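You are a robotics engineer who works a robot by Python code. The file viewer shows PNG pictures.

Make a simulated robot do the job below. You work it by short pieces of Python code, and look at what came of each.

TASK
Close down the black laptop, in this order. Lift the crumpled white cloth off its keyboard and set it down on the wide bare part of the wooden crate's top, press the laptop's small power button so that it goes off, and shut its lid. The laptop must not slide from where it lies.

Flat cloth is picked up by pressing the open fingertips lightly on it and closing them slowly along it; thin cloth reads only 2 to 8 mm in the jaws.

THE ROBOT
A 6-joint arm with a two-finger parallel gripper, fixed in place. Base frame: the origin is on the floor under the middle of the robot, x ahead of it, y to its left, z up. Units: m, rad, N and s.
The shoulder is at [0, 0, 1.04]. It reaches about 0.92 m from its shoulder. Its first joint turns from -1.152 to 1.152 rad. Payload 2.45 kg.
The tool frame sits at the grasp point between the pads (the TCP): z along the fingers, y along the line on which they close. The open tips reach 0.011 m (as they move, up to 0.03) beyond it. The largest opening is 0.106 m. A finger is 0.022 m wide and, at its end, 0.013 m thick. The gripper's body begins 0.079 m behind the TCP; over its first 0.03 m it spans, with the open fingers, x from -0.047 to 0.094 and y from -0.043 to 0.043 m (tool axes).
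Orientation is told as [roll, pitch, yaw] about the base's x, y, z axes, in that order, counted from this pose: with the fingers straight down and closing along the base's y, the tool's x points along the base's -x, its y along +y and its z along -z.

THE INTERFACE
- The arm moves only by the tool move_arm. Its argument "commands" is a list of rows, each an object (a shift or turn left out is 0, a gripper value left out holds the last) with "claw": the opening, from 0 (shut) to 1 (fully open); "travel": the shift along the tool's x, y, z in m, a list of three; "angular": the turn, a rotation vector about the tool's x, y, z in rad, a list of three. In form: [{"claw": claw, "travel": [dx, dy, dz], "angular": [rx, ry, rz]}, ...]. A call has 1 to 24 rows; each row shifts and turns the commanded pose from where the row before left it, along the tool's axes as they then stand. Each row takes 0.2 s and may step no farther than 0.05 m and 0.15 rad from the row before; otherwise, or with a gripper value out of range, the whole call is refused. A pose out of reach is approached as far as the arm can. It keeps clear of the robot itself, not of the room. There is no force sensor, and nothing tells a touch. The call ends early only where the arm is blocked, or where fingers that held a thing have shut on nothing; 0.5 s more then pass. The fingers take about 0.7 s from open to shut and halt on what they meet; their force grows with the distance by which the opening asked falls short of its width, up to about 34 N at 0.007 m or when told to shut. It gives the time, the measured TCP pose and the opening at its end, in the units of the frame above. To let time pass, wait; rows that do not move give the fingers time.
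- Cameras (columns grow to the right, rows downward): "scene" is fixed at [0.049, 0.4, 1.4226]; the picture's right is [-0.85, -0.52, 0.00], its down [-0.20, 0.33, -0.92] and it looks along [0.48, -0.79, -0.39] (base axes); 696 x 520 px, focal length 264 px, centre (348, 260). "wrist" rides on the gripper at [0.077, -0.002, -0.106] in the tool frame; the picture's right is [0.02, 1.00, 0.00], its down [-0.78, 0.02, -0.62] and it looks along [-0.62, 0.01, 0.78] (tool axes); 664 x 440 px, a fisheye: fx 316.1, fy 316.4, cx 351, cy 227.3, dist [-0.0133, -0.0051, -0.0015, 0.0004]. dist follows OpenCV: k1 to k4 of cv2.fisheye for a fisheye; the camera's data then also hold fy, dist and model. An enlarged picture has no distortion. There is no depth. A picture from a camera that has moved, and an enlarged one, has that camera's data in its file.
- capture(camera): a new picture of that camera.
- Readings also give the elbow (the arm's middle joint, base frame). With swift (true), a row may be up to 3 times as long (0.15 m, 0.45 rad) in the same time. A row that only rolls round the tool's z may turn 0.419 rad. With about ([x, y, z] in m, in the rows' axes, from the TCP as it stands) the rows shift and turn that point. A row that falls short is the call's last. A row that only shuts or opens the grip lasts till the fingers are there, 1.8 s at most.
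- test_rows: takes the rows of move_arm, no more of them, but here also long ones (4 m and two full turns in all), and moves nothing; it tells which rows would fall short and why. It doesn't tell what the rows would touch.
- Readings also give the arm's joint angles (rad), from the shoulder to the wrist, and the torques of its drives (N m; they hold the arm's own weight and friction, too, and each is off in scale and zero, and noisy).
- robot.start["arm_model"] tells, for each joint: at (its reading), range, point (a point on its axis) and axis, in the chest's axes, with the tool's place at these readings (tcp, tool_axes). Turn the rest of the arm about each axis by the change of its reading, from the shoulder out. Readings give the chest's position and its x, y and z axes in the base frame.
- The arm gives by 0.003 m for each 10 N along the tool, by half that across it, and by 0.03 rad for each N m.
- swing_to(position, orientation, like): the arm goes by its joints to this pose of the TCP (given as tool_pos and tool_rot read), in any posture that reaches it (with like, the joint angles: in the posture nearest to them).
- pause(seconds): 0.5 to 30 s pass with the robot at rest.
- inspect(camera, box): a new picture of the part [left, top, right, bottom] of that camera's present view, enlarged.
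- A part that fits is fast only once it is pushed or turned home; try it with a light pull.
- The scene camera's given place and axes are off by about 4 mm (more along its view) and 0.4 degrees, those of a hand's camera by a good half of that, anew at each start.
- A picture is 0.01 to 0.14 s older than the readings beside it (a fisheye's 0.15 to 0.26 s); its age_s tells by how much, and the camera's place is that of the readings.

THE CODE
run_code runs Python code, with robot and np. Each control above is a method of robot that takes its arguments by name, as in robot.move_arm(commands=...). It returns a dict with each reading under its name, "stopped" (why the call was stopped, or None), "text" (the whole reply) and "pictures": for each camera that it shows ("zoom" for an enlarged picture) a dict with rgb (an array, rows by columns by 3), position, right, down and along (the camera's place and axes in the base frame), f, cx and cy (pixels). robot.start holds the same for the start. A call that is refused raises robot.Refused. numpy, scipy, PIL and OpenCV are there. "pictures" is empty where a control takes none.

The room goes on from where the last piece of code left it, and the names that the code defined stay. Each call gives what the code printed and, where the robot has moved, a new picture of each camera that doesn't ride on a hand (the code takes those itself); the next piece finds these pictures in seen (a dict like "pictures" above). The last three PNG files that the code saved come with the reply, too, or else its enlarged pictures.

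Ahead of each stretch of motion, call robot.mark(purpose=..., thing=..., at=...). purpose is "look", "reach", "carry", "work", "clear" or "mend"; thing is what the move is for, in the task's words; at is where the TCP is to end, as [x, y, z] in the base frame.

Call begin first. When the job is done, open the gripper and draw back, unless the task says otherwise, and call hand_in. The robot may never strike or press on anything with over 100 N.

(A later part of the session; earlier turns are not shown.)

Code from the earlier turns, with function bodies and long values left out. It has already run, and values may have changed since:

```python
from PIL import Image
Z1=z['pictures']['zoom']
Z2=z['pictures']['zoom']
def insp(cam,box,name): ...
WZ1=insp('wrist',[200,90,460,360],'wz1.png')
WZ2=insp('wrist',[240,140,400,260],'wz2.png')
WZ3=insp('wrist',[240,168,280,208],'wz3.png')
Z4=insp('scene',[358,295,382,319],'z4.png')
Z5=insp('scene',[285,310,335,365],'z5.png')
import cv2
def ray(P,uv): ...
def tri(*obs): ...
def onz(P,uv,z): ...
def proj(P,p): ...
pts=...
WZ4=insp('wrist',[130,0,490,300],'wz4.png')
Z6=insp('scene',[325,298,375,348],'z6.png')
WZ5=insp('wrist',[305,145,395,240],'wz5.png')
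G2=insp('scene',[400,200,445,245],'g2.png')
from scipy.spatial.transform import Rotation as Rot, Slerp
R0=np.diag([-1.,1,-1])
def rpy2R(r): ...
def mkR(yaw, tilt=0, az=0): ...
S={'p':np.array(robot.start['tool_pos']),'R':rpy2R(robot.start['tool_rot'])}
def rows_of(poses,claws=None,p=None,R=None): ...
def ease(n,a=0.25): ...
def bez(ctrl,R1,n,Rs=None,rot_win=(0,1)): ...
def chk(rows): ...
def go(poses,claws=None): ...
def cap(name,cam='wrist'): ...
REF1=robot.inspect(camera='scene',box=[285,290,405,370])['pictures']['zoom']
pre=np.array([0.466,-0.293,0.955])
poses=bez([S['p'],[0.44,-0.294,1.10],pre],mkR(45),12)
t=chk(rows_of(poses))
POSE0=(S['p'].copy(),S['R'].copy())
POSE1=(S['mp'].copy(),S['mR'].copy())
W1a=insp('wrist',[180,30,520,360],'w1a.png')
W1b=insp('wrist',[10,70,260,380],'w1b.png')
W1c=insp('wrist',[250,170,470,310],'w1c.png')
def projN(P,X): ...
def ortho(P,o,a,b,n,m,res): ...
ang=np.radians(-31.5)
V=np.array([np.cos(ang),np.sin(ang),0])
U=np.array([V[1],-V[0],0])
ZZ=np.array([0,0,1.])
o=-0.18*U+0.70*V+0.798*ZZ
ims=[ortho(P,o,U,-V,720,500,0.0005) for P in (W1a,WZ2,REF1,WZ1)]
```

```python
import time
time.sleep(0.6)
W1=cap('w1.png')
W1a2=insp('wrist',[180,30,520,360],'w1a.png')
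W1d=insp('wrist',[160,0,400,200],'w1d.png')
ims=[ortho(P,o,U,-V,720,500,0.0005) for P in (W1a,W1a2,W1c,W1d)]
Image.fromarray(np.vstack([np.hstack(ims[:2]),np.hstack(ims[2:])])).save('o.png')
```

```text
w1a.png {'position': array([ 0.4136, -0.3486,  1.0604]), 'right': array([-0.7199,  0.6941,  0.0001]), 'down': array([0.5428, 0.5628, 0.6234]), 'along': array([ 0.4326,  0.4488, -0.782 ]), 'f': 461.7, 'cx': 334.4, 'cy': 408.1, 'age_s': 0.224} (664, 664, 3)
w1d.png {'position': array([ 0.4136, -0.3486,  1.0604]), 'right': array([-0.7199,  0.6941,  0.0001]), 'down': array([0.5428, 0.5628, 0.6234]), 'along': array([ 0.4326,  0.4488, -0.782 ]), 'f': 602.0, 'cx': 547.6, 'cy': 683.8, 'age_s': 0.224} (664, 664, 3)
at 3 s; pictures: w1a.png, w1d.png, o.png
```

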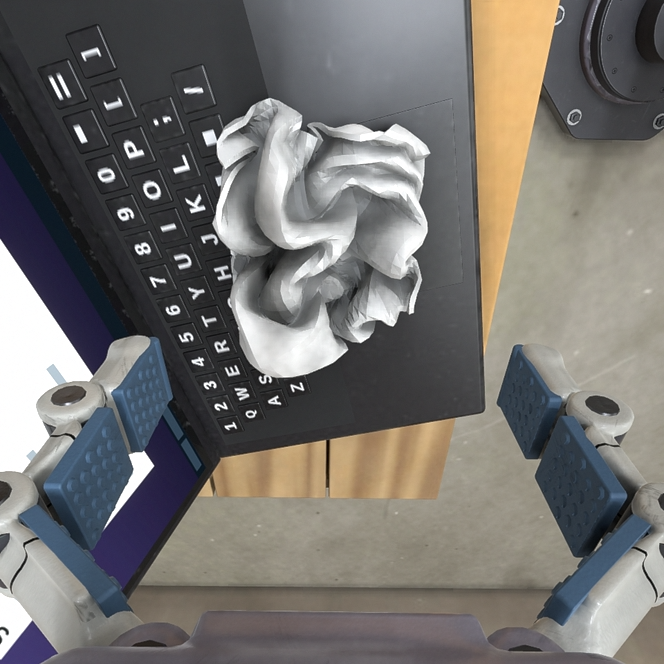

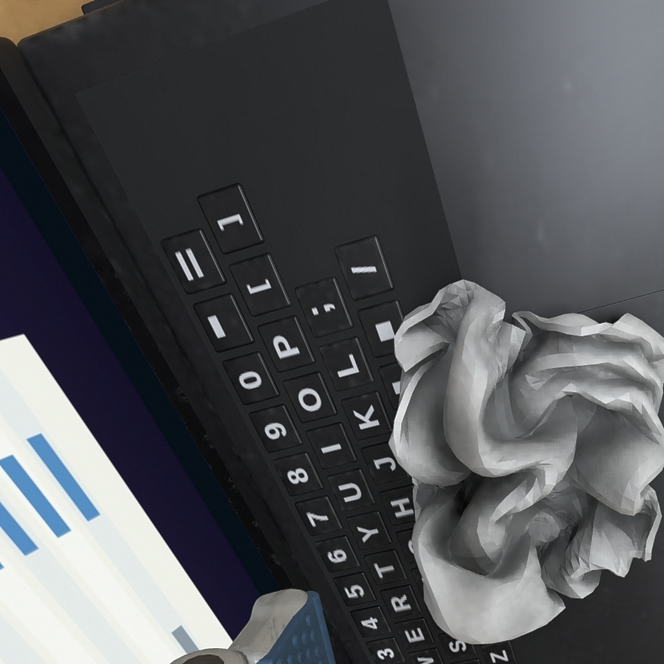

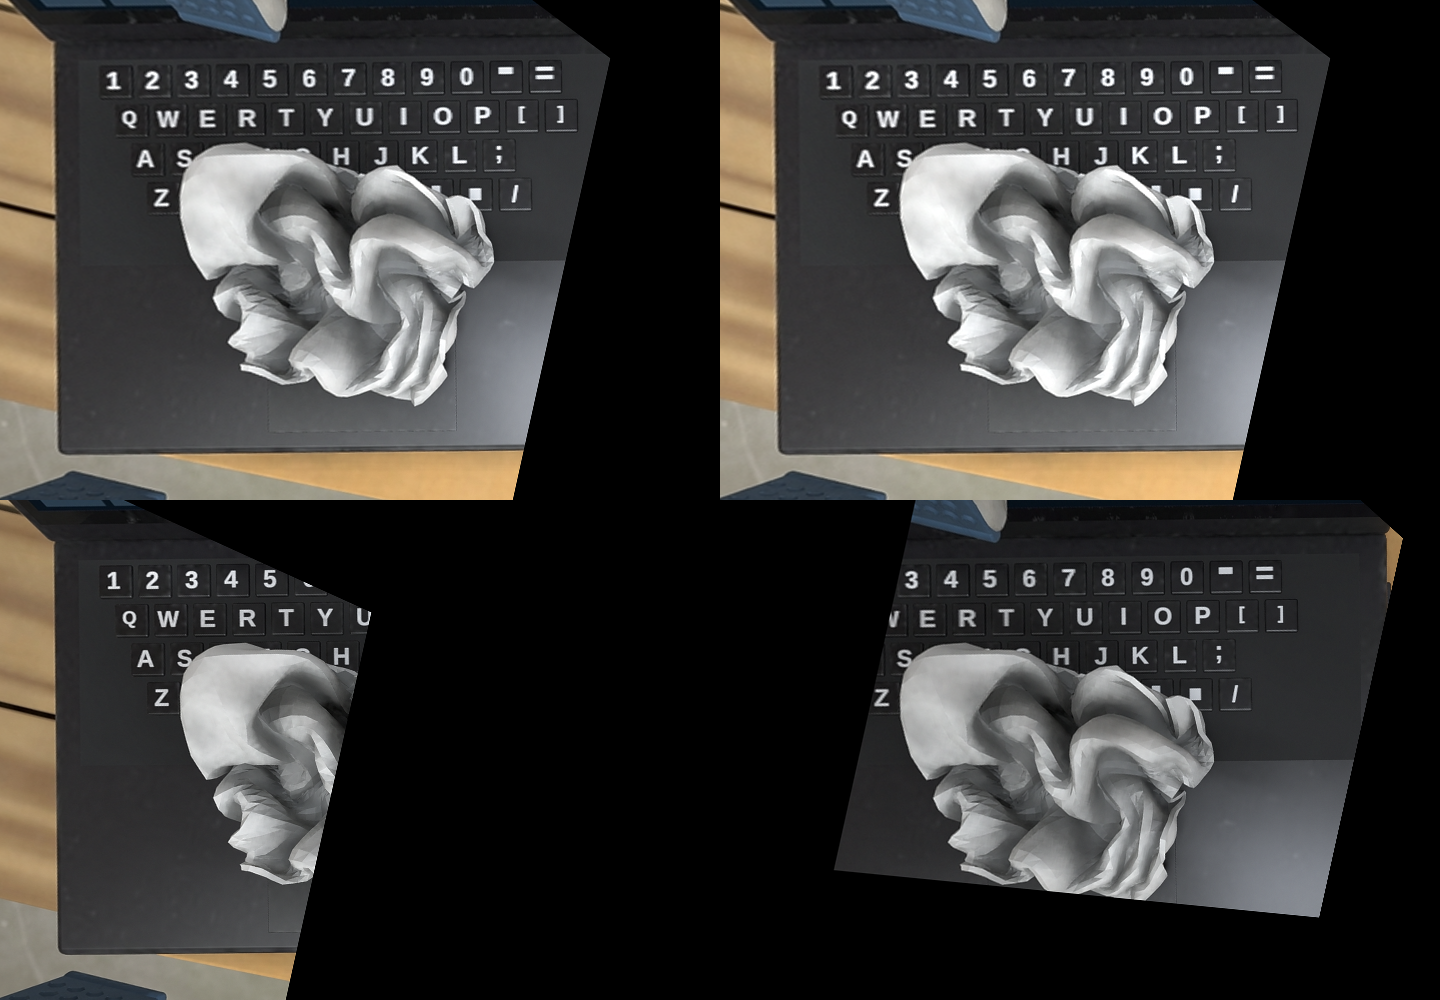

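```python
from scipy.optimize import least_squares
OBS={}  # name -> list of (view id, picture, uv)
def add(n,vid,P,uv): OBS.setdefault(n,[]);OBS[n]=[x for x in OBS[n] if x[0]!=vid]+[(vid,P,np.array(uv,float))]
def gray(a): return cv2.cvtColor(a,cv2.COLOR_RGB2GRAY).astype(np.float32)
keys={}
for row,(x0,y0) in zip(['1234567890-=','QWERTYUIOP[]','ASDFGHJKL;','ZXCVBNM,./'],[(113,80),(129,119),(145,158),(161,197)]):
    for i,c in enumerate(row): keys[c]=(x0+39.2*i,y0-0.35*i)
vis1='1234567890-=QWERTYUIOP[]AKL;Z/'
zk=0.785;ok=-0.18*U+0.71*V+zk*ZZ
def o2X(xy,o_): return o_+xy[0]*0.0005*U-xy[1]*0.0005*V
def X2o(X,o_): return np.array([(X-o_)@U,-(X-o_)@V])/0.0005
A=gray(ortho(W1a,ok,U,-V,720,500,0.0005));KP={}
for c in vis1:
    uv=projN(W1a,o2X(keys[c],o));KP[c]=np.round(X2o(onz(W1a,uv,zk),ok)).astype(int)
    add('key'+c,'w1',W1a,projN(W1a,o2X(KP[c],ok)))
def matchkeys(vid,P,chars,thr=0.75,rad=34):
    B=gray(ortho(P,ok,U,-V,720,500,0.0005));out=''
    for c in chars:
        x,y=KP[c];t=A[y-16:y+17,x-16:x+17];y0=max(0,y-16-rad);x0=x-16-rad
        M=cv2.matchTemplate(B[y0:y+17+rad,x0:x+17+rad],t,cv2.TM_CCOEFF_NORMED);_,mx,_,(i,j)=cv2.minMaxLoc(M)
        if mx<thr or i in(0,M.shape[1]-1) or j in (0,M.shape[0]-1): continue
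        dx=0.5*(M[j,i-1]-M[j,i+1])/(M[j,i-1]-2*M[j,i]+M[j,i+1]);dy=0.5*(M[j-1,i]-M[j+1,i])/(M[j-1,i]-2*M[j,i]+M[j+1,i])
        xy=(x0+i+dx+16,y0+j+dy+16);add('key'+c,vid,P,projN(P,o2X(xy,ok)));out+=f' {c}:{xy[0]-x:.1f},{xy[1]-y:.1f}'
    print(vid,out)
matchkeys('w0',WZ2,'1234567890-=QWUIOP[]AL;Z/')
matchkeys('s',Z5,'123456QWERTAZ')
matchkeys('s',Z4,'=]')
def subpix(P,uv,w=5):
    c=cv2.cornerSubPix(gray(P['rgb']),np.array([[uv]],np.float32),(w,w),(-1,-1),(3,40,0.01))[0,0];return c+0.5
for k in ['winTL','winTR','winBL','winBR']:
    add(k,'s',Z1,subpix(Z1,pts[k][0]));add(k,'w0',WZ1,subpix(WZ1,pts[k][1]))
add('winTR','w1',W1b,subpix(W1b,(23,290)));add('winBR','w1',W1d,subpix(W1d,(24,334)));add('winTL','w1',W1,subpix(W1,(168,365),3))
print({k:[x[2] for x in OBS[k]] for k in OBS if k.startswith('win')})
Z8=insp('scene',[220,370,300,440],'z8.png')
Z9=insp('scene',[335,270,370,310],'z9.png')
W1e=insp('wrist',[190,165,530,280],'w1e.png')
```

```text
w0  1:0.2,-15.3 2:0.5,-15.3 3:1.2,-15.2 4:1.7,-15.8 5:2.1,-15.2 6:2.5,-15.1 7:3.0,-15.1 8:3.4,-15.0 9:3.9,-14.9 0:4.3,-14.9 -:4.8,-14.9 =:5.2,-14.8 Q:0.3,-14.9 W:0.8,-14.8 U:2.9,-14.9 I:3.7,-15.6 O:4.0,-14.4 P:4.4,-14.3 [:4.8,-14.2 ]:5.3,-14.1 A:0.4,-14.3 L:4.1,-14.0 ;:4.4,-13.8 Z:0.6,-13.9 /:4.4,-12.9
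s  1:24.3,-12.7 2:25.3,-13.6 3:26.0,-14.4 4:26.9,-15.3 5:27.9,-16.2 6:28.8,-17.1 Q:24.7,-12.8 W:25.5,-13.6 E:26.4,-14.6 R:27.4,-15.5 T:28.3,-16.2 A:25.1,-13.0 Z:25.5,-12.9
s 
{'winTL': [array([183.307, 130.853]), array([388.7074, 553.0593]), array([166.7904, 366.0424])], 'winTR': [array([352.4059,  91.9828]), array([180.6855, 477.7213]), array([ 21.8649, 289.2839])], 'winBL': [array([205.7882, 248.9725]), array([409.8335, 428.8619])], 'winBR': [array([371.0861, 201.7593]), array([229.2643, 348.9733]), array([ 23.8736, 334.0457])]}
z8.png {'position': array([0.049 , 0.4   , 1.4226]), 'right': array([-0.8531, -0.5218,  0.    ]), 'down': array([-0.2026,  0.3312, -0.9216]), 'along': array([ 0.4809, -0.7862, -0.3882]), 'f': 1960.7, 'cx': 1001.7, 'cy': -817.1, 'age_s': 0.014} (520, 696, 3)
z9.png {'position': array([0.049 , 0.4   , 1.4226]), 'right': array([-0.8531, -0.5218,  0.    ]), 'down': array([-0.2026,  0.3312, -0.9216]), 'along': array([ 0.4809, -0.7862, -0.3882]), 'f': 3431.2, 'cx': 289.5, 'cy': -130.0, 'age_s': 0.014} (520, 696, 3)
w1e.png {'position': array([ 0.4136, -0.3486,  1.0604]), 'right': array([-0.7199,  0.6941,  0.0001]), 'down': array([0.5428, 0.5628, 0.6234]), 'along': array([ 0.4326,  0.4488, -0.782 ]), 'f': 544.2, 'cx': 310.1, 'cy': 341.6, 'age_s': 0.224} (664, 664, 3)
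at 3 s; pictures: z8.png, z9.png, w1e.png
```

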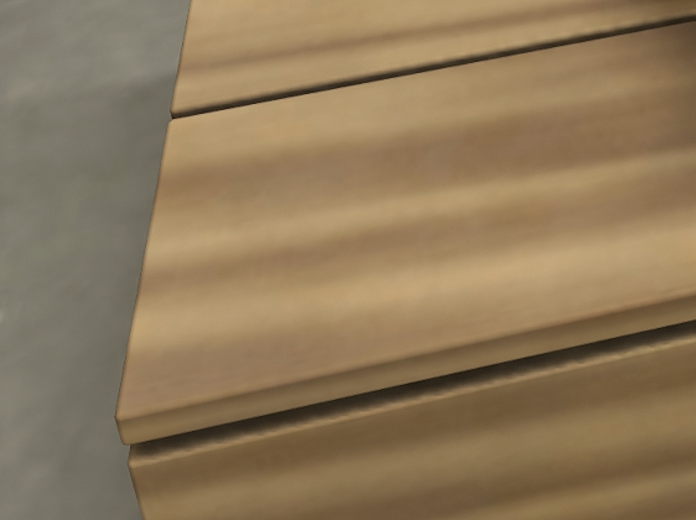

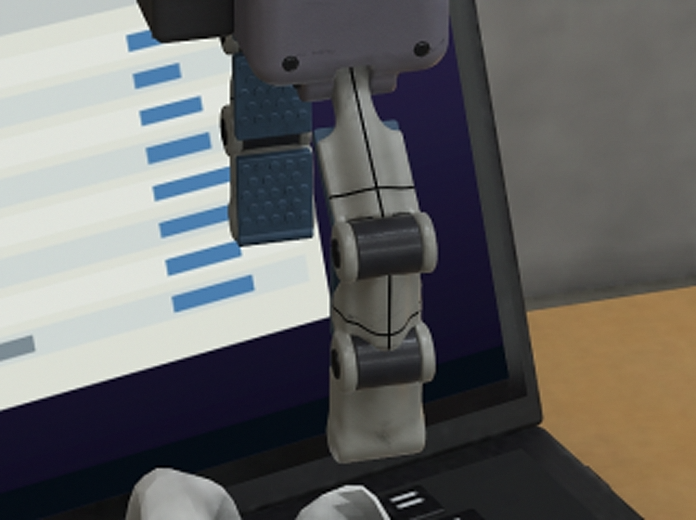

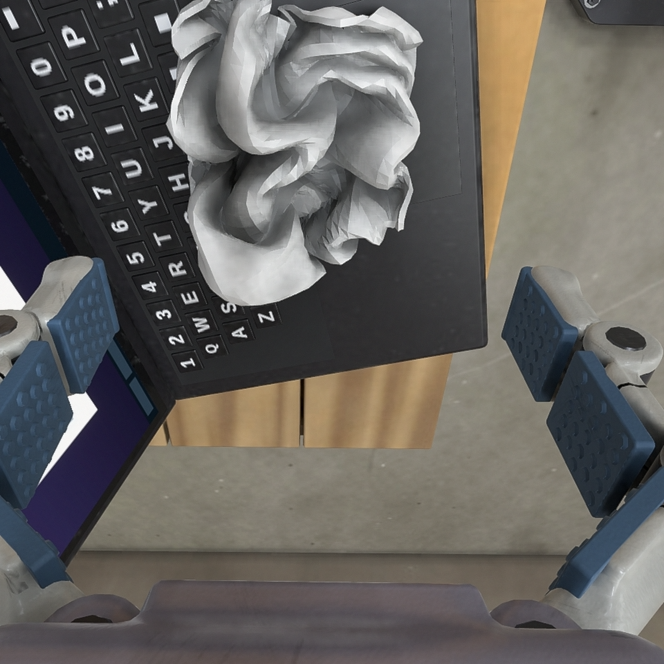

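```python
matchkeys('s',Z4,'=]',rad=45)
add('crFL','s',Z8,(117,417));add('crFL','w1',W1c,(499,466))
add('crG1','s',Z8,(172,120));add('crG1','w1',W1c,(293,463))
add('crFR','s',Z2,(604,347));add('crFR','w0',WZ4,(338,144))
add('boxFR','s',Z2,(591,251));add('boxFR','w0',WZ4,(282,183))
add('boxBR','s',Z2,(485,138));add('boxBR','w0',WZ4,(159,411))
for uv in [(566,12),(503,89),(510,181),(567,205),(626,148)]: print('w0',uv,onz(WZ4,uv,0.03))
for uv in [(435,160),(472,161),(408,200),(413,233),(440,236)]: print('w1',uv,onz(W1b,uv,0.03))
POSES={'w0':POSE0,'w1':POSE1}
# tool-fixed observations: (camera view id, picture, pose id, signs, uv)
TOBS=[('s',G2,'w0',(-1,-1),(358,331)),('s',G2,'w0',(1,-1),(445,343)),('s',Z9,'w1',(-1,-1),(240,246)),('s',Z9,'w1',(1,-1),(313,238)),
('w1',W1e,'w1',(1,-1),(101,258)),('w1',W1e,'w1',(-1,-1),(120,328)),('w1',W1e,'w1',(1,1),(524,266)),('w1',W1e,'w1',(-1,1),(501,334))]
def corr(P,vid,C):
    Q=dict(P)
    if vid=='s':
        dR=Rot.from_rotvec(C['s'][3:]).as_matrix();Q['position']=P['position']+C['s'][:3]
    else:
        p,R=POSES[vid];dR=Rot.from_rotvec(R@C['w'][3:]).as_matrix();pos=P['position']+R@C['w'][:3]
        if vid in C:
            e=Rot.from_rotvec(C[vid][3:]).as_matrix();pos=p+C[vid][:3]+e@(pos-p);dR=e@dR
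        Q['position']=pos
    for k in('right','down','along'): Q[k]=dR@P[k]
    return Q
GROUPS=[lambda n:n.startswith('key'),lambda n:n in('winTL','winTR'),lambda n:n in('winBL','winBR'),lambda n:n.startswith('cr'),lambda n:n.startswith('box')]
def BA(sp=0.0005,sr=0.002,verbose=True):
    names=[n for n in OBS if len(OBS[n])>1];X0=np.array([tri(*[(P,uv) for _,P,uv in OBS[n]])[0] for n in names])
    cams=['s','w']+list(POSES);nc=len(cams)*6
    sig=np.concatenate([[.004]*3+[.007]*3,[.0022]*3+[.004]*3]+[[sp]*3+[sr]*3]*len(POSES))
    def unpack(x): return {c:x[6*i:6*i+6] for i,c in enumerate(cams)},x[nc:nc+3],x[nc+3:].reshape(-1,3)
    def f(x,show=False):
        C,tp,X=unpack(x);r=[x[:nc]/sig,(tp-[.0105,.054,.011])/[.001,.001,.001]];cache={}
        def cc(P,vid):
            if id(P) not in cache: cache[id(P)]=corr(P,vid,C)
            return cache[id(P)]
        for n,p in zip(names,X):
            for vid,P,uv in OBS[n]:
                e=projN(cc(P,vid),p)-uv;r.append(e/(0.6 if n.startswith('key') else 1.2))
                if show and (np.abs(e).max()>1.2): print(n,vid,e)
        for g in GROUPS:
            z=np.array([p[2] for n,p in zip(names,X) if g(n)]);r.append((z-z.mean())/0.0003)
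        for vid,P,pid,sg,uv in TOBS:
            p,R=POSES[pid];q=p+C[pid][:3]+Rot.from_rotvec(C[pid][3:]).as_matrix()@R@(tp*[sg[0],sg[1],1])
            e=projN(cc(P,vid),q)-uv;r.append(e/2.0)
            if show: print('tool',vid,sg,e)
        return np.concatenate(r)
    x0=np.r_[np.zeros(nc),[.0105,.054,.011],X0.ravel()]
    s=least_squares(f,x0,x_scale=0.001,loss='soft_l1',f_scale=2)
    if verbose: f(s.x,True)
    C,tp,X=unpack(s.x);sd=np.sqrt(np.diag(np.linalg.inv(s.jac.T@s.jac)));_,_,SX=unpack(sd)
    print('cost',s.cost,C,tp)
    for n,p,e in zip(names,X,SX):
        if not n.startswith('key') or n in('key1','key=','keyZ','key/'): print(n,p,e)
    return C,dict(zip(names,X))
C,XX=BA()
```

```text
s  =:35.9,-22.1 ]:36.2,-21.9
w0 (566, 12) [-0.155 -0.033  0.03 ]
w0 (503, 89) [-0.0392 -0.1533  0.03  ]
w0 (510, 181) [ 0.124  -0.1138  0.03  ]
w0 (567, 205) [0.17   0.0457 0.03  ]
w0 (626, 148) [0.0553 0.1665 0.03  ]
w1 (435, 160) [-0.0407 -0.148   0.03  ]
w1 (472, 161) [-0.1601 -0.0286  0.03  ]
w1 (408, 200) [ 0.1122 -0.1043  0.03  ]
w1 (413, 233) [0.1591 0.0476 0.03  ]
w1 (440, 236) [0.0549 0.1682 0.03  ]
boxFR s [ 2.6436 -0.0981]
tool s (-1, -1) [-0.203  0.445]
tool s (1, -1) [-0.1413  0.5843]
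tool s (-1, -1) [-1.616  -3.0224]
tool s (1, -1) [ 0.5593 -4.2402]
tool w1 (1, -1) [ 2.7265 -0.4993]
tool w1 (-1, -1) [ 0.346  -2.0298]
tool w1 (1, 1) [-1.3153  0.3324]
tool w1 (-1, 1) [ 1.3262 -0.4297]
cost 26.271463190494647 {'s': array([-0.0014, -0.0006,  0.0058,  0.0121, -0.0044, -0.001 ]), 'w': array([ 0.0065,  0.0015, -0.0058,  0.003 ,  0.0024,  0.0003]), 'w0': array([-0.    ,  0.0001, -0.0004,  0.0015,  0.0026,  0.0001]), 'w1': array([ 0.    , -0.    ,  0.0003, -0.0002, -0.0034, -0.0001])} [0.0111 0.0545 0.0122]
key1 [ 0.6343 -0.2379  0.7892] [0.001  0.0009 0.0017]
key= [ 0.517  -0.4334  0.7894] [0.0009 0.0009 0.0017]
keyZ [ 0.5689 -0.2273  0.7893] [0.0009 0.0008 0.0016]
key/ [ 0.4726 -0.387   0.7893] [0.0008 0.0008 0.0017]
winTL [ 0.6951 -0.2946  0.9655] [0.0017 0.0011 0.0018]
winTR [ 0.5926 -0.4698  0.9655] [0.0017 0.0013 0.0018]
winBL [ 0.6585 -0.2736  0.8416] [0.0019 0.0014 0.0022]
winBR [ 0.555  -0.4482  0.8416] [0.0013 0.0011 0.0022]
crFL [0.6643 0.1241 0.623 ] [0.0018 0.0015 0.0024]
crG1 [0.7735 0.0136 0.6231] [0.002  0.0015 0.0024]
crFR [ 0.0996 -0.4388  0.623 ] [0.0015 0.0021 0.0024]
boxFR [ 0.1455 -0.4789  0.767 ] [0.0014 0.0022 0.0033]
boxBR [ 0.4254 -0.7366  0.767 ] [0.0027 0.0037 0.0033]
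at 3 s; pictures: none, as the robot has not moved
```

```python
from scipy import ndimage as ndi
def clothmask(P,seed,thr=75):
    a=P['rgb'].astype(int);m=(a.min(2)>thr)&(a.max(2)-a.min(2)<10)
    m=ndi.binary_opening(m,iterations=3);l,_=ndi.label(m);m=l==l[seed[1],seed[0]]
    return ndi.binary_fill_holes(ndi.binary_closing(m,iterations=6))
views=[(corr(Z6,'s',C),clothmask(Z6,(235,150))),(corr(WZ5,'w0',C),clothmask(WZ5,(420,540))),(corr(W1a,'w1',C),clothmask(W1a,(290,350)))]
Image.fromarray(np.hstack([(v['rgb']*(0.3+0.7*m[...,None]))[:520].astype(np.uint8) for v,m in views])).save('m.png')
Rg=mkR(45);c0=np.array([0.466,-0.293,0])
gx,gy,gz=np.meshgrid(np.arange(-.1,.1,.001),np.arange(-.1,.1,.001),np.arange(.788,.90,.001),indexing='ij')
G=c0+gx[...,None]*Rg[:,0]+gy[...,None]*Rg[:,1]+gz[...,None]*ZZ;occ=np.ones(gx.shape,bool)
for v,m in views:
    uv=projN(v,G).astype(int);inb=(uv[...,0]>=0)&(uv[...,0]<m.shape[1])&(uv[...,1]>=0)&(uv[...,1]<m.shape[0])
    occ&=inb&m[np.clip(uv[...,1],0,m.shape[0]-1),np.clip(uv[...,0],0,m.shape[1]-1)]
print('centroid',G[occ].mean(0),gx[occ].mean(),gy[occ].mean())
for x in np.arange(-.07,.08,.01):
    s=occ&(np.abs(gx-x)<.005)
    if s.any(): print(round(x,3),'y',gy[s].min().round(3),gy[s].max().round(3),'top',gz[s].max().round(3))
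H=np.where(occ,gz-.788,0).max(2)
Image.fromarray(cv2.resize(cv2.applyColorMap((H/.11*255).astype(np.uint8)[::-1],cv2.COLORMAP_JET)[...,::-1].copy(),(600,600),interpolation=0)).save('h.png')
for k,a in {'crBL':(122,194),'box2FLbot':(325,381),'box2FRbot':(587,328)}.items(): print(k,onz(corr(Z2,'s',C),a,0.623))
print('boxFL',onz(corr(Z2,'s',C),(309,310),0.77))
```

```text
centroid [ 0.4669 -0.2965  0.832 ] 0.0017997151936353269 -0.0031187595972023406
-0.06 y -0.002 0.008 top 0.845
-0.05 y -0.056 0.047 top 0.881
-0.04 y -0.066 0.05 top 0.893
-0.03 y -0.064 0.057 top 0.896
-0.02 y -0.064 0.066 top 0.892
-0.01 y -0.07 0.068 top 0.899
0.0 y -0.072 0.066 top 0.899
0.01 y -0.068 0.061 top 0.899
0.02 y -0.065 0.059 top 0.899
0.03 y -0.064 0.061 top 0.89
0.04 y -0.064 0.061 top 0.877
0.05 y -0.06 0.049 top 0.863
0.06 y -0.044 0.011 top 0.839
0.07 y -0.025 -0.021 top 0.815
crBL [ 1.1183 -0.3312  0.623 ]
box2FLbot [ 0.4491 -0.1554  0.623 ]
box2FRbot [ 0.1335 -0.4647  0.623 ]
boxFL [ 0.4611 -0.1403  0.77  ]
at 3 s; pictures: h.png
```

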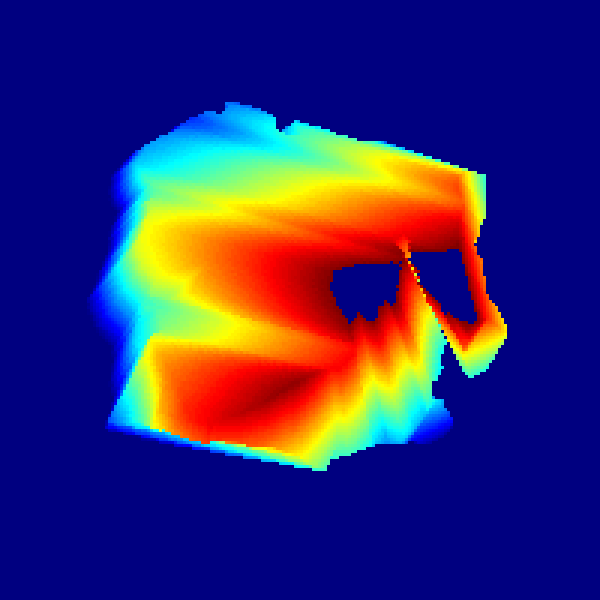

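```python
W1f=insp('wrist',[265,35,425,215],'w1f.png')
Pa=corr(W1f,'w1',C);Pb=corr(WZ5,'w0',C);Ps=corr(Z6,'s',C)
I,J=np.meshgrid(np.arange(664)+.5,np.arange(664)+.5)
D=((I-Pa['cx'])/Pa['f'])[...,None]*Pa['right']+((J-Pa['cy'])/Pa['f'])[...,None]*Pa['down']+Pa['along']
ga=cv2.GaussianBlur(gray(Pa['rgb']),(0,0),1);gb=cv2.GaussianBlur(gray(Pb['rgb']),(0,0),1)
zs=np.arange(.78,.90,.0007);sc=[]
bl=lambda a:cv2.GaussianBlur(a,(0,0),8)
for z in zs:
    X=Pa['position']+D*((z-Pa['position'][2])/D[...,2])[...,None];uv=(projN(Pb,X)-.5).astype(np.float32)
    b=cv2.remap(gb,uv[...,0],uv[...,1],cv2.INTER_LINEAR)
    sc.append((bl(ga*b)-bl(ga)*bl(b))/np.sqrt((bl(ga*ga)-bl(ga)**2+4)*(bl(b*b)-bl(b)**2+4)))
sc=np.array(sc);zb=zs[sc.argmax(0)];good=(sc.max(0)>0.88)&(ga>100)&(np.ptp(Pa['rgb'].astype(int),axis=2)<8)
X=Pa['position']+D*((zb-Pa['position'][2])/D[...,2])[...,None]
Q=X[good];tx=(Q-c0)@Rg[:,0];ty=(Q-c0)@Rg[:,1]
im=np.zeros((600,1200,3),np.uint8);col=cv2.applyColorMap(np.clip((Q[:,2]-.788)/.11*255,0,255).astype(np.uint8)[:,None],cv2.COLORMAP_JET)[:,0,::-1]
im[np.clip((300-tx*3000).astype(int),0,599),np.clip((300+ty*3000).astype(int),0,599)]=col
im[np.clip((500-(Q[:,2]-.788)*3000).astype(int),0,599),np.clip((900+ty*3000).astype(int),600,1199)]=np.where((np.abs(tx)<.015)[:,None],255,col//2)
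for s in(-1,1):
    cv2.rectangle(im,(int(300+s*.053*3000),267),(int(300+s*.066*3000),333),(255,255,255));cv2.line(im,(int(900+s*159),100),(int(900+s*159),500),(255,255,255))
Image.fromarray(im).save('h.png')
```

```text
w1f.png {'position': array([ 0.4136, -0.3486,  1.0604]), 'right': array([-0.7199,  0.6941,  0.0001]), 'down': array([0.5428, 0.5628, 0.6234]), 'along': array([ 0.4326,  0.4488, -0.782 ]), 'f': 968.8, 'cx': 354.8, 'cy': 701.5, 'age_s': 0.224} (664, 664, 3)
at 3 s; pictures: w1f.png, h.png
```

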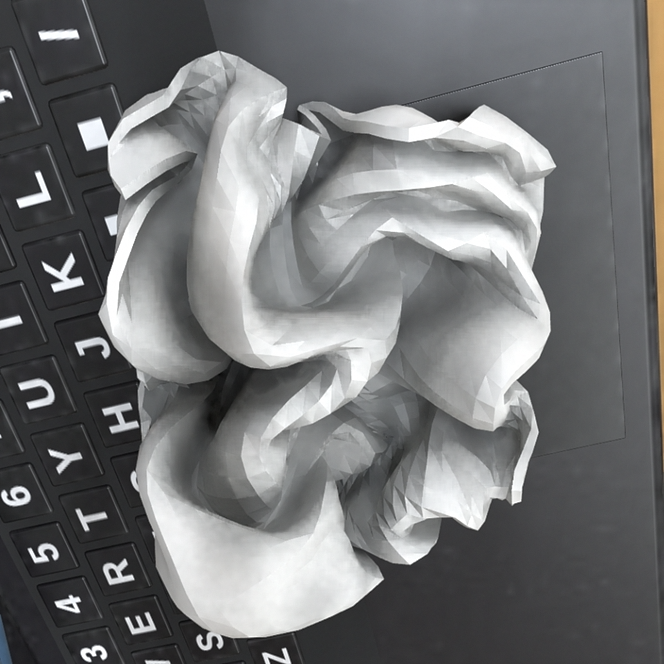

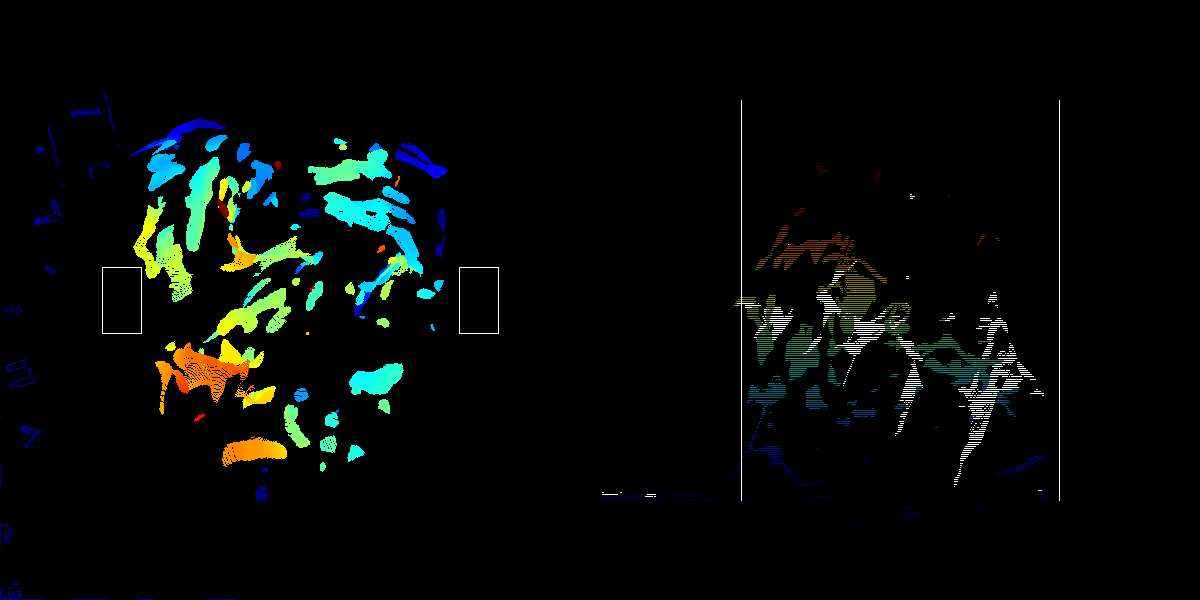

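```python
gp=c0-0.003*Rg[:,1]+0.002*Rg[:,0]+0.828*ZZ
robot.mark(purpose='reach',thing='crumpled white cloth',at=[float(x) for x in gp])
poses=bez([S['p'],gp+[0,0,0.08],gp],Rg,7)
claws=[None]*7+[0.85,0.7,0.55,0.4,0.25,0.1,0]
poses+= [(gp+[0,0,dz],Rg) for dz in (0,0.001,0.002,0.003,0.004,0.004,0.004)]
r=go(poses,claws)
POSES['w2']=(S['mp'].copy(),S['mR'].copy())
W2=cap('w2.png')
Z10=insp('scene',[290,270,410,360],'z10.png')
```

```text
time_s: 7.0
tool_pos: [0.4661, -0.2965, 0.8372]
tool_rot: [0.006, 0.003, 0.786]
grip_width: 0.0515
joint angles: [0.565, 0.843, 0.0, 2.265, -0.002, 1.578, -1.351]
joint torques: [0.41, -9.49, -0.1, -3.81, 0.36, 0.13, -0.02]
elbow: [0.1965, -0.1265, 1.2483]
joints allow a turn about the tool's z of: [4.363, -1.571]
chest position: [0.0007, 0.0006, 1.0399]
chest axes: [[1.0, 0.0, 0.0001], [0.0, 1.0, -0.0001], [-0.0001, 0.0001, 1.0]]
stopped None err [-0.0006  0.      0.0052] [0.0021 0.0064 0.0006]
z10.png {'position': array([0.0488, 0.4002, 1.4225]), 'right': array([-0.8531, -0.5218, -0.0001]), 'down': array([-0.2024,  0.3311, -0.9216]), 'along': array([ 0.4809, -0.7862, -0.3881]), 'f': 1525.0, 'cx': 336.4, 'cy': -57.8, 'age_s': 0.026} (520, 696, 3)
at 7 s; pictures: scene, w2.png, z10.png
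```

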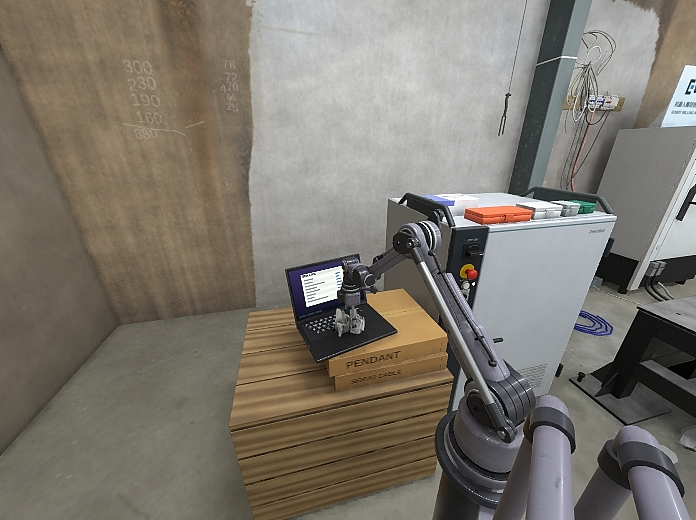

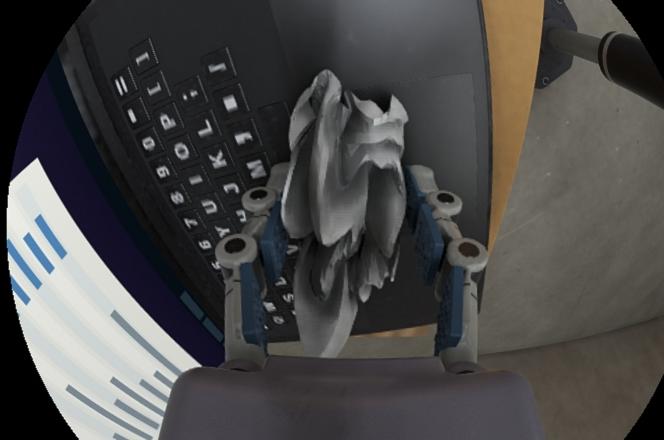

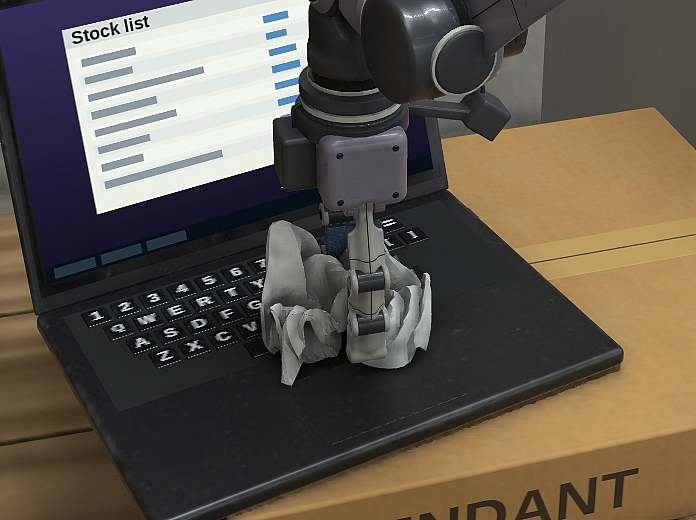

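```python
W2a=insp('wrist',[90,20,290,280],'w2a.png')
pl=np.array([0.660,-0.065,0.677]);Rp=mkR(10,4,-6)
p0=S['p']
poses=bez([p0,p0+[0,0,0.11],p0+[0.03,0.05,0.12],[0.66,-0.05,0.97],[0.665,-0.055,0.88],pl],Rp,20,rot_win=(0.1,0.75))
for p,R in poses: print(p,'u %.3f v %.3f'%(p@U,p@V))
t=chk(rows_of(poses))
if 'every row' in t['text']:
    robot.mark(purpose='carry',thing='crumpled white cloth',at=[float(x) for x in pl])
    r=go(poses)
    POSES['w3']=(S['mp'].copy(),S['mR'].copy())
    W3=cap('w3.png')
    Z11=insp('scene',[230,290,400,420],'z11.png')
```

```text
w2a.png {'position': array([ 0.4134, -0.3526,  0.9435]), 'right': array([-0.7223,  0.6916,  0.0062]), 'down': array([0.5464, 0.565 , 0.6182]), 'along': array([ 0.424 ,  0.4499, -0.7859]), 'f': 477.7, 'cx': 729.1, 'cy': 555.6, 'age_s': 0.203} (664, 664, 3)
[ 0.4667 -0.2965  0.8357] u 0.009 v 0.553
[ 0.467  -0.2961  0.8469] u 0.008 v 0.553
[ 0.4684 -0.2939  0.8653] u 0.006 v 0.553
[ 0.4738 -0.2862  0.8895] u -0.004 v 0.553
[ 0.4876 -0.2674  0.9132] u -0.027 v 0.555
[ 0.5082 -0.2404  0.9282] u -0.061 v 0.559
[ 0.5308 -0.2116  0.935 ] u -0.097 v 0.563
[ 0.5541 -0.1826  0.9358] u -0.134 v 0.568
[ 0.5775 -0.1541  0.9313] u -0.170 v 0.573
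[ 0.6004 -0.1268  0.9206] u -0.206 v 0.578
[ 0.6215 -0.1022  0.9025] u -0.238 v 0.583
[ 0.6389 -0.0828  0.8761] u -0.263 v 0.588
[ 0.6507 -0.0704  0.8432] u -0.280 v 0.592
[ 0.6572 -0.0642  0.8071] u -0.289 v 0.594
[ 0.6601 -0.0622  0.77  ] u -0.292 v 0.595
[ 0.6608 -0.0625  0.7365] u -0.292 v 0.596
[ 0.6607 -0.0634  0.7105] u -0.291 v 0.596
[ 0.6603 -0.0643  0.6919] u -0.290 v 0.597
[ 0.6601 -0.0648  0.6807] u -0.290 v 0.597
[ 0.66  -0.065  0.677] u -0.289 v 0.597
n 20 max step 0.037222053713599254 0.0630479562360865
would fall short: row 20 (row 20: joint 2 at its end (1 is at the shoulder); short by 0.006 m and 0.0 rad; no clear posture reaches the last pose from here; it does with the tool turned by [0.209, -0.157, 0.017] rad about the base axes)
at 7 s; pictures: scene, w2a.png
```

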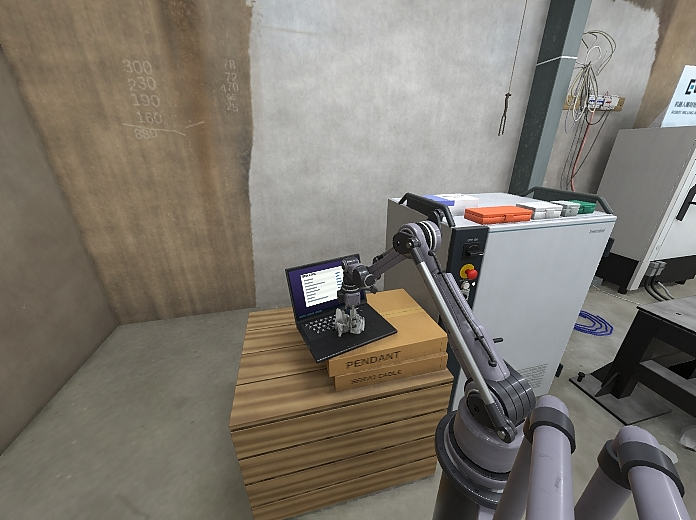

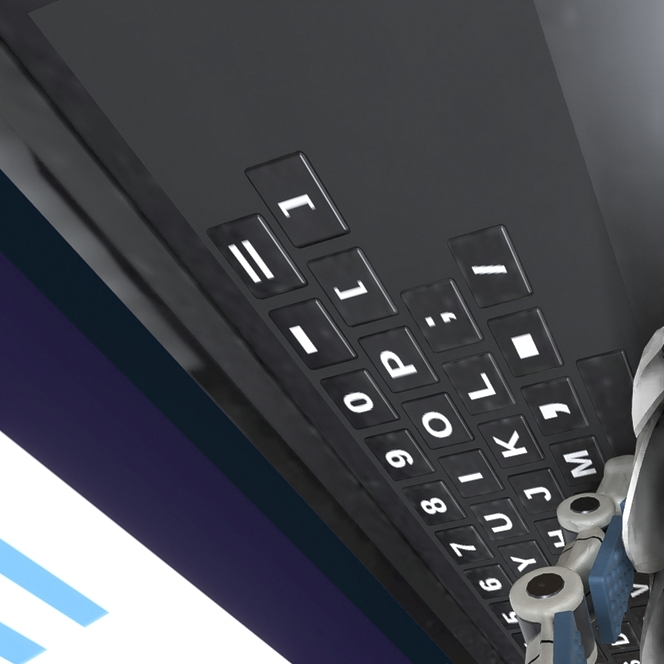

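```python
def reach(p,R): return robot.test_rows(commands=rows_of([(np.array(p,float),R)]))['text'][:110]
for p in ([0.660,-0.065,0.672],[0.645,-0.06,0.672],[0.635,-0.055,0.672]):
    for tl in (4,7,10,13):
        print(p,tl,reach(p,mkR(10,tl,-6)))
matchkeys('w2',W2a,'890-=IOP[]KL;/')
add('winBR','w2',W2,subpix(W2,(38,158),3))
C,XX=BA()
```

```text
[0.66, -0.065, 0.672] 4 would fall short: row 1 (row 1: joint 2 at its end (1 is at the shoulder); short by 0.013 m and 0.017 rad; no 
[0.66, -0.065, 0.672] 7 every row is in reach
[0.66, -0.065, 0.672] 10 every row is in reach
[0.66, -0.065, 0.672] 13 every row is in reach
[0.645, -0.06, 0.672] 4 every row is in reach
[0.645, -0.06, 0.672] 7 every row is in reach
[0.645, -0.06, 0.672] 10 every row is in reach
[0.645, -0.06, 0.672] 13 every row is in reach
[0.635, -0.055, 0.672] 4 every row is in reach
[0.635, -0.055, 0.672] 7 every row is in reach
[0.635, -0.055, 0.672] 10 every row is in reach
[0.635, -0.055, 0.672] 13 every row is in reach
w2  8:2.0,-2.5 9:2.8,-2.6 0:3.5,-2.7 -:4.3,-2.9 =:5.3,-3.0 I:2.1,-1.8 O:2.9,-2.0 P:3.7,-2.1 [:4.6,-2.1 ]:5.6,-2.2 K:2.2,-1.3 L:3.1,-1.2 ;:4.0,-1.3 /:4.2,-0.3
boxFR s [ 2.5437 -0.1363]
tool s (-1, -1) [-0.149   0.4443]
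tool s (1, -1) [-0.1105  0.5267]
tool s (-1, -1) [-1.8932 -3.1264]
tool s (1, -1) [ 0.2454 -4.4022]
tool w1 (1, -1) [ 2.6436 -0.5868]
tool w1 (-1, -1) [ 0.3239 -2.0466]
tool w1 (1, 1) [-1.2311  0.0292]
tool w1 (-1, 1) [ 1.3912 -0.6587]
cost 37.17023921804776 {'s': array([ 0.0001, -0.0041,  0.0044,  0.0115, -0.0043, -0.0015]), 'w': array([ 0.006 ,  0.0015, -0.0051,  0.0024,  0.0019,  0.0005]), 'w0': array([-0.    ,  0.    , -0.0004,  0.0007,  0.0032, -0.0001]), 'w1': array([-0.001 , -0.0004,  0.0016, -0.0011, -0.0024, -0.0005]), 'w2': array([ 0.0011,  0.0004, -0.0007,  0.002 , -0.0003,  0.0003])} [0.011  0.0541 0.012 ]
key1 [ 0.6321 -0.2386  0.7915] [0.001  0.0007 0.0016]
key= [ 0.5153 -0.4329  0.7919] [0.0009 0.0007 0.0016]
keyZ [ 0.5671 -0.228   0.7917] [0.0009 0.0006 0.0016]
key/ [ 0.4713 -0.3867  0.7916] [0.0008 0.0006 0.0016]
winTL [ 0.6926 -0.295   0.9667] [0.0018 0.0011 0.0017]
winTR [ 0.5907 -0.469   0.9667] [0.0017 0.0012 0.0017]
winBL [ 0.6558 -0.274   0.8441] [0.0018 0.0013 0.0019]
winBR [ 0.553  -0.4473  0.8441] [0.0012 0.0009 0.0019]
crFL [0.6621 0.1212 0.6261] [0.0018 0.0014 0.0022]
crG1 [0.7707 0.0113 0.6261] [0.0019 0.0013 0.0022]
crFR [ 0.1004 -0.4382  0.6261] [0.0014 0.002  0.0022]
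boxFR [ 0.146  -0.4778  0.7698] [0.0014 0.0022 0.0033]
boxBR [ 0.4241 -0.7341  0.7698] [0.0026 0.0036 0.0033]
at 7 s; pictures: scene
```

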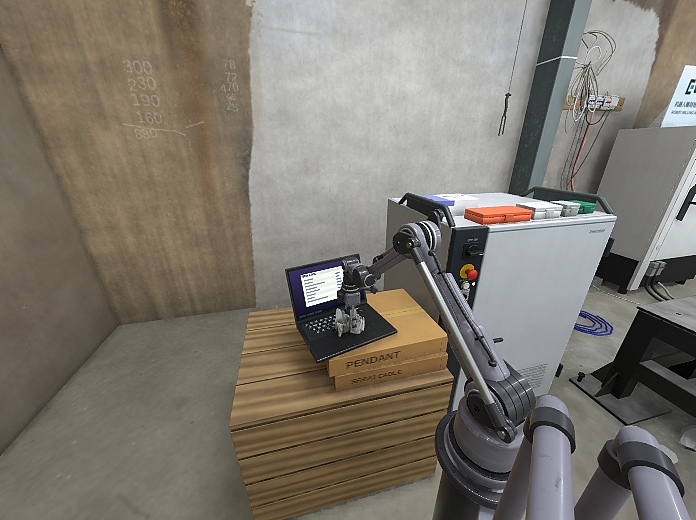

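```python
pl=np.array([0.655,-0.062,0.679]);Rp=mkR(10,7,-6)
p0=S['p']
poses=bez([p0,p0+[0,0,0.11],p0+[0.03,0.05,0.11],[0.655,-0.047,0.96],[0.66,-0.052,0.88],pl],Rp,20,rot_win=(0.1,0.75))
t=chk(rows_of(poses))
if 'every row' in t['text']:
    robot.mark(purpose='carry',thing='crumpled white cloth',at=[float(x) for x in pl])
    r=go(poses)
    POSES['w3']=(S['mp'].copy(),S['mR'].copy())
    W3=cap('w3.png')
    Z11=insp('scene',[230,290,400,420],'z11.png')
    Z12=insp('scene',[245,345,305,405],'z12.png')
```

```text
n 20 max step 0.03650924012683636 0.0638551462846088
every row is in reach
time_s: 11.4
tool_pos: [0.6552, -0.0613, 0.6793]
tool_rot: [-0.032, -0.117, 0.179]
grip_width: 0.0499
joint angles: [0.096, 1.421, 0.0, 2.258, 0.002, 1.449, -0.271]
joint torques: [-0.45, -14.24, -0.1, -6.32, -0.17, -0.05, 0.07]
elbow: [0.3047, -0.0293, 1.0882]
joints allow a turn about the tool's z of: [3.142, -2.618]
chest position: [0.0008, 0.0005, 1.0399]
chest axes: [[1.0, 0.0, 0.0], [0.0, 1.0, 0.0], [0.0, 0.0, 1.0]]
stopped None err [0.0002 0.0007 0.0003] [0.0017 0.0007 0.0027]
z11.png {'position': array([0.049 , 0.4   , 1.4226]), 'right': array([-0.8531, -0.5218,  0.    ]), 'down': array([-0.2026,  0.3312, -0.9216]), 'along': array([ 0.4808, -0.7862, -0.3882]), 'f': 1055.8, 'cx': 480.0, 'cy': -120.0, 'age_s': 0.03} (520, 696, 3)
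z12.png {'position': array([0.049 , 0.4   , 1.4226]), 'right': array([-0.8531, -0.5218,  0.    ]), 'down': array([-0.2026,  0.3312, -0.9216]), 'along': array([ 0.4808, -0.7862, -0.3882]), 'f': 2287.5, 'cx': 980.7, 'cy': -736.7, 'age_s': 0.03} (520, 696, 3)
at 11 s; pictures: scene, w3.png, z11.png, z12.png
```

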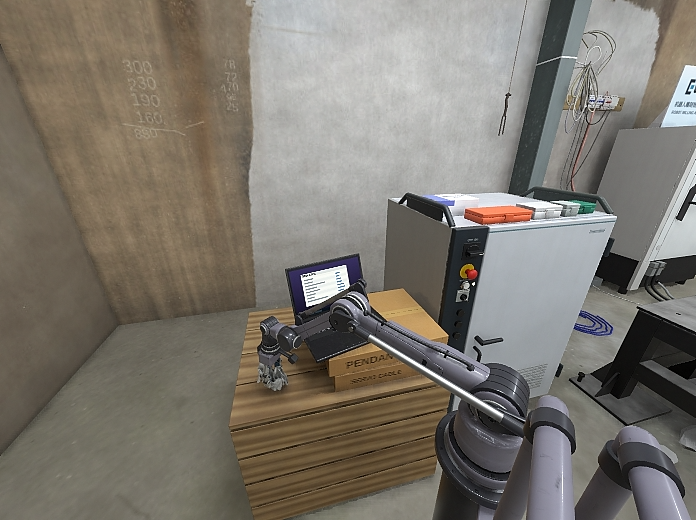

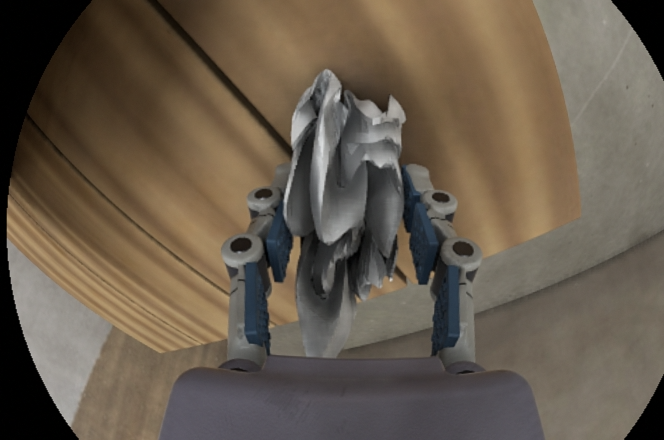

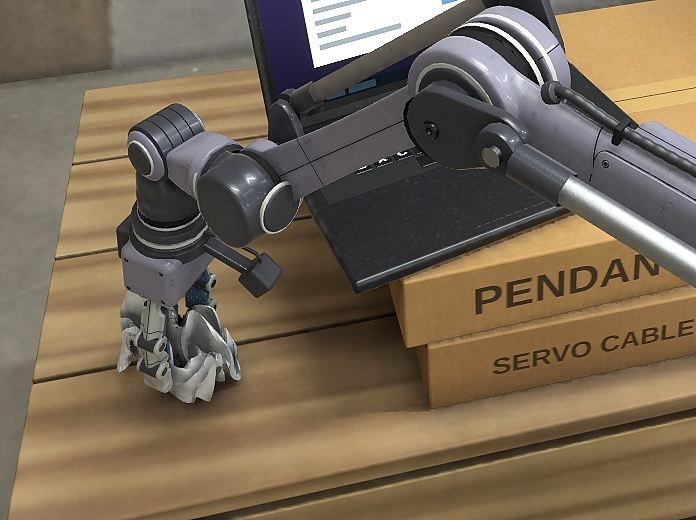

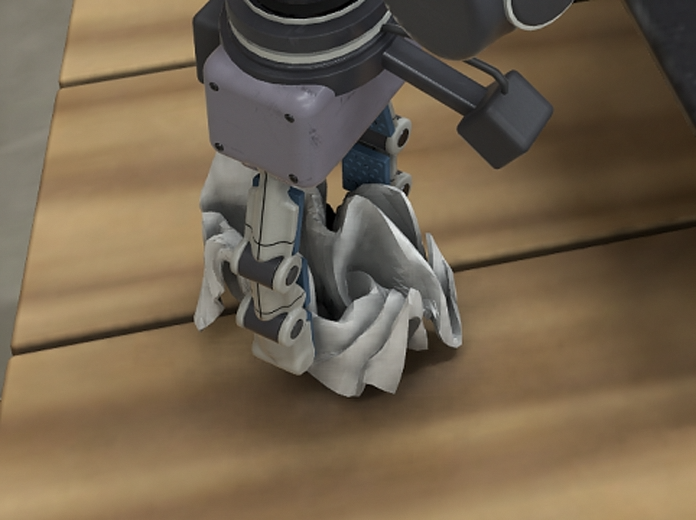

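```python
W3a=insp('wrist',[380,170,600,310],'w3a.png')
add('crFL','w3',W3,(581,214))
C,XX=BA(verbose=False)
print('cloth low',tri((corr(Z12,'s',C),(394,393)),(corr(W3,'w3',C),(391,96))))
print('cloth low2',tri((corr(Z12,'s',C),(457,348)),(corr(W3,'w3',C),(327,69))))
ku=XX['key=']-XX['key1'];ku[2]=0;ku/=np.linalg.norm(ku);print('u',ku,np.degrees(np.arctan2(ku[0],-ku[1])))
LU=ku;LV=np.array([-ku[1],ku[0],0])
def uvz(p): return np.array([p@LU,p@LV,p[2]])
def L(u,v,z): return u*LU+v*LV+z*ZZ
for z in (0.790,0.785,0.78):
    print(z)
    for nm,P,vid,uv in [('btn front',WZ3,'w0',(333,264)),('btn back',WZ3,'w0',(309,317)),('edge',WZ3,'w0',(345,262)),('btn front',W1b,'w1',(222,154)),('btn back',W1b,'w1',(213,157)),('btn back',W1d,'w1',(83,3)),('btn back',Z4,'s',(361,240)),('btn front',Z4,'s',(391,266)),('edge',Z4,'s',(420,298))]:
        print(' ',nm,vid,uvz(onz(corr(P,vid,C),uv,z)))
for k in ['lidTL','lidTR','hL','hR','fL','fR']:
    p,e=tri((corr(Z1,'s',C),pts[k][0]),(corr(WZ1,'w0',C),pts[k][1]));print(k,uvz(p),e)
```

```text
w3a.png {'position': array([ 0.569 , -0.0771,  0.7754]), 'right': array([-0.1923,  0.9807, -0.0331]), 'down': array([0.688 , 0.1588, 0.7082]), 'along': array([ 0.6999,  0.1134, -0.7052]), 'f': 686.5, 'cx': -63.3, 'cy': 293.2, 'age_s': 0.206} (664, 664, 3)
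cost 38.23248814327507 {'s': array([-0.0004, -0.0049,  0.0045,  0.0118, -0.0033, -0.0003]), 'w': array([ 0.0057,  0.0014, -0.0049,  0.0022,  0.0027,  0.0002]), 'w0': array([ 0.    , -0.    , -0.0004,  0.0003,  0.0033,  0.0002]), 'w1': array([-0.0012, -0.0003,  0.0014, -0.0012, -0.0021, -0.0002]), 'w2': array([ 0.0008,  0.0004, -0.0008,  0.0021, -0.    ,  0.0003]), 'w3': array([ 0.0002,  0.    ,  0.0001,  0.0004, -0.0002, -0.0005])} [0.011  0.0541 0.0121]
key1 [ 0.6317 -0.2384  0.791 ] [0.0009 0.0007 0.0016]
key= [ 0.5152 -0.4328  0.7914] [0.0008 0.0007 0.0016]
keyZ [ 0.5667 -0.2279  0.7912] [0.0008 0.0006 0.0015]
key/ [ 0.4711 -0.3867  0.7911] [0.0007 0.0006 0.0016]
winTL [ 0.6924 -0.2947  0.9661] [0.0018 0.001  0.0017]
winTR [ 0.5907 -0.4689  0.9661] [0.0017 0.0012 0.0017]
winBL [ 0.6555 -0.2738  0.8435] [0.0017 0.0013 0.0019]
winBR [ 0.5529 -0.4473  0.8436] [0.0012 0.0009 0.0019]
crFL [0.6613 0.1213 0.6251] [0.0014 0.0014 0.002 ]
crG1 [0.7701 0.0115 0.6251] [0.0016 0.0013 0.002 ]
crFR [ 0.1001 -0.4389  0.6251] [0.0014 0.0019 0.002 ]
boxFR [ 0.1458 -0.478   0.7697] [0.0014 0.0022 0.0033]
boxBR [ 0.424  -0.7339  0.7697] [0.0026 0.0035 0.0033]
cloth low (array([ 0.6132, -0.0527,  0.6347]), [0.0012, 0.0012])
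cloth low2 (array([ 0.608 , -0.0847,  0.6313]), [0.0002, 0.0002])
u [-0.5142 -0.8577  0.    ] -30.941880776804975
0.79
  btn front w0 [0.175 0.643 0.79 ]
  btn back w0 [0.1745 0.6603 0.79  ]
  edge w0 [0.1727 0.6409 0.79  ]
  btn front w1 [0.1725 0.6475 0.79  ]
  btn back w1 [0.1729 0.6597 0.79  ]
  btn back w1 [0.1732 0.6603 0.79  ]
  btn back s [0.1705 0.6582 0.79  ]
  btn front s [0.1708 0.6437 0.79  ]
  edge s [0.1694 0.6272 0.79  ]
0.785
  btn front w0 [0.175  0.6463 0.785 ]
  btn back w0 [0.1744 0.6637 0.785 ]
  edge w0 [0.1727 0.6442 0.785 ]
  btn front w1 [0.174  0.6497 0.785 ]
  btn back w1 [0.1743 0.6621 0.785 ]
  btn back w1 [0.1747 0.6627 0.785 ]
  btn back s [0.1747 0.6646 0.785 ]
  btn front s [0.175 0.65  0.785]
  edge s [0.1736 0.6334 0.785 ]
0.78
  btn front w0 [0.1749 0.6496 0.78  ]
  btn back w0 [0.1744 0.6672 0.78  ]
  edge w0 [0.1726 0.6474 0.78  ]
  btn front w1 [0.1754 0.6518 0.78  ]
  btn back w1 [0.1758 0.6644 0.78  ]
  btn back w1 [0.1761 0.6651 0.78  ]
  btn back s [0.1789 0.671  0.78  ]
  btn front s [0.1792 0.6563 0.78  ]
  edge s [0.1778 0.6396 0.78  ]
lidTL [-0.1568  0.7575  0.9997] [0.0007, 0.0007]
lidTR [0.1692 0.7588 1.0007] [0.0013, 0.0013]
hL [-0.155   0.686   0.7913] [0.0013, 0.0013]
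hR [0.1715 0.6878 0.7895] [0.0004, 0.0004]
fL [-0.1538  0.468   0.7876] [0.0016, 0.0016]
fR [0.1688 0.4658 0.7925] [0.0016, 0.0016]
at 11 s; pictures: w3a.png
```

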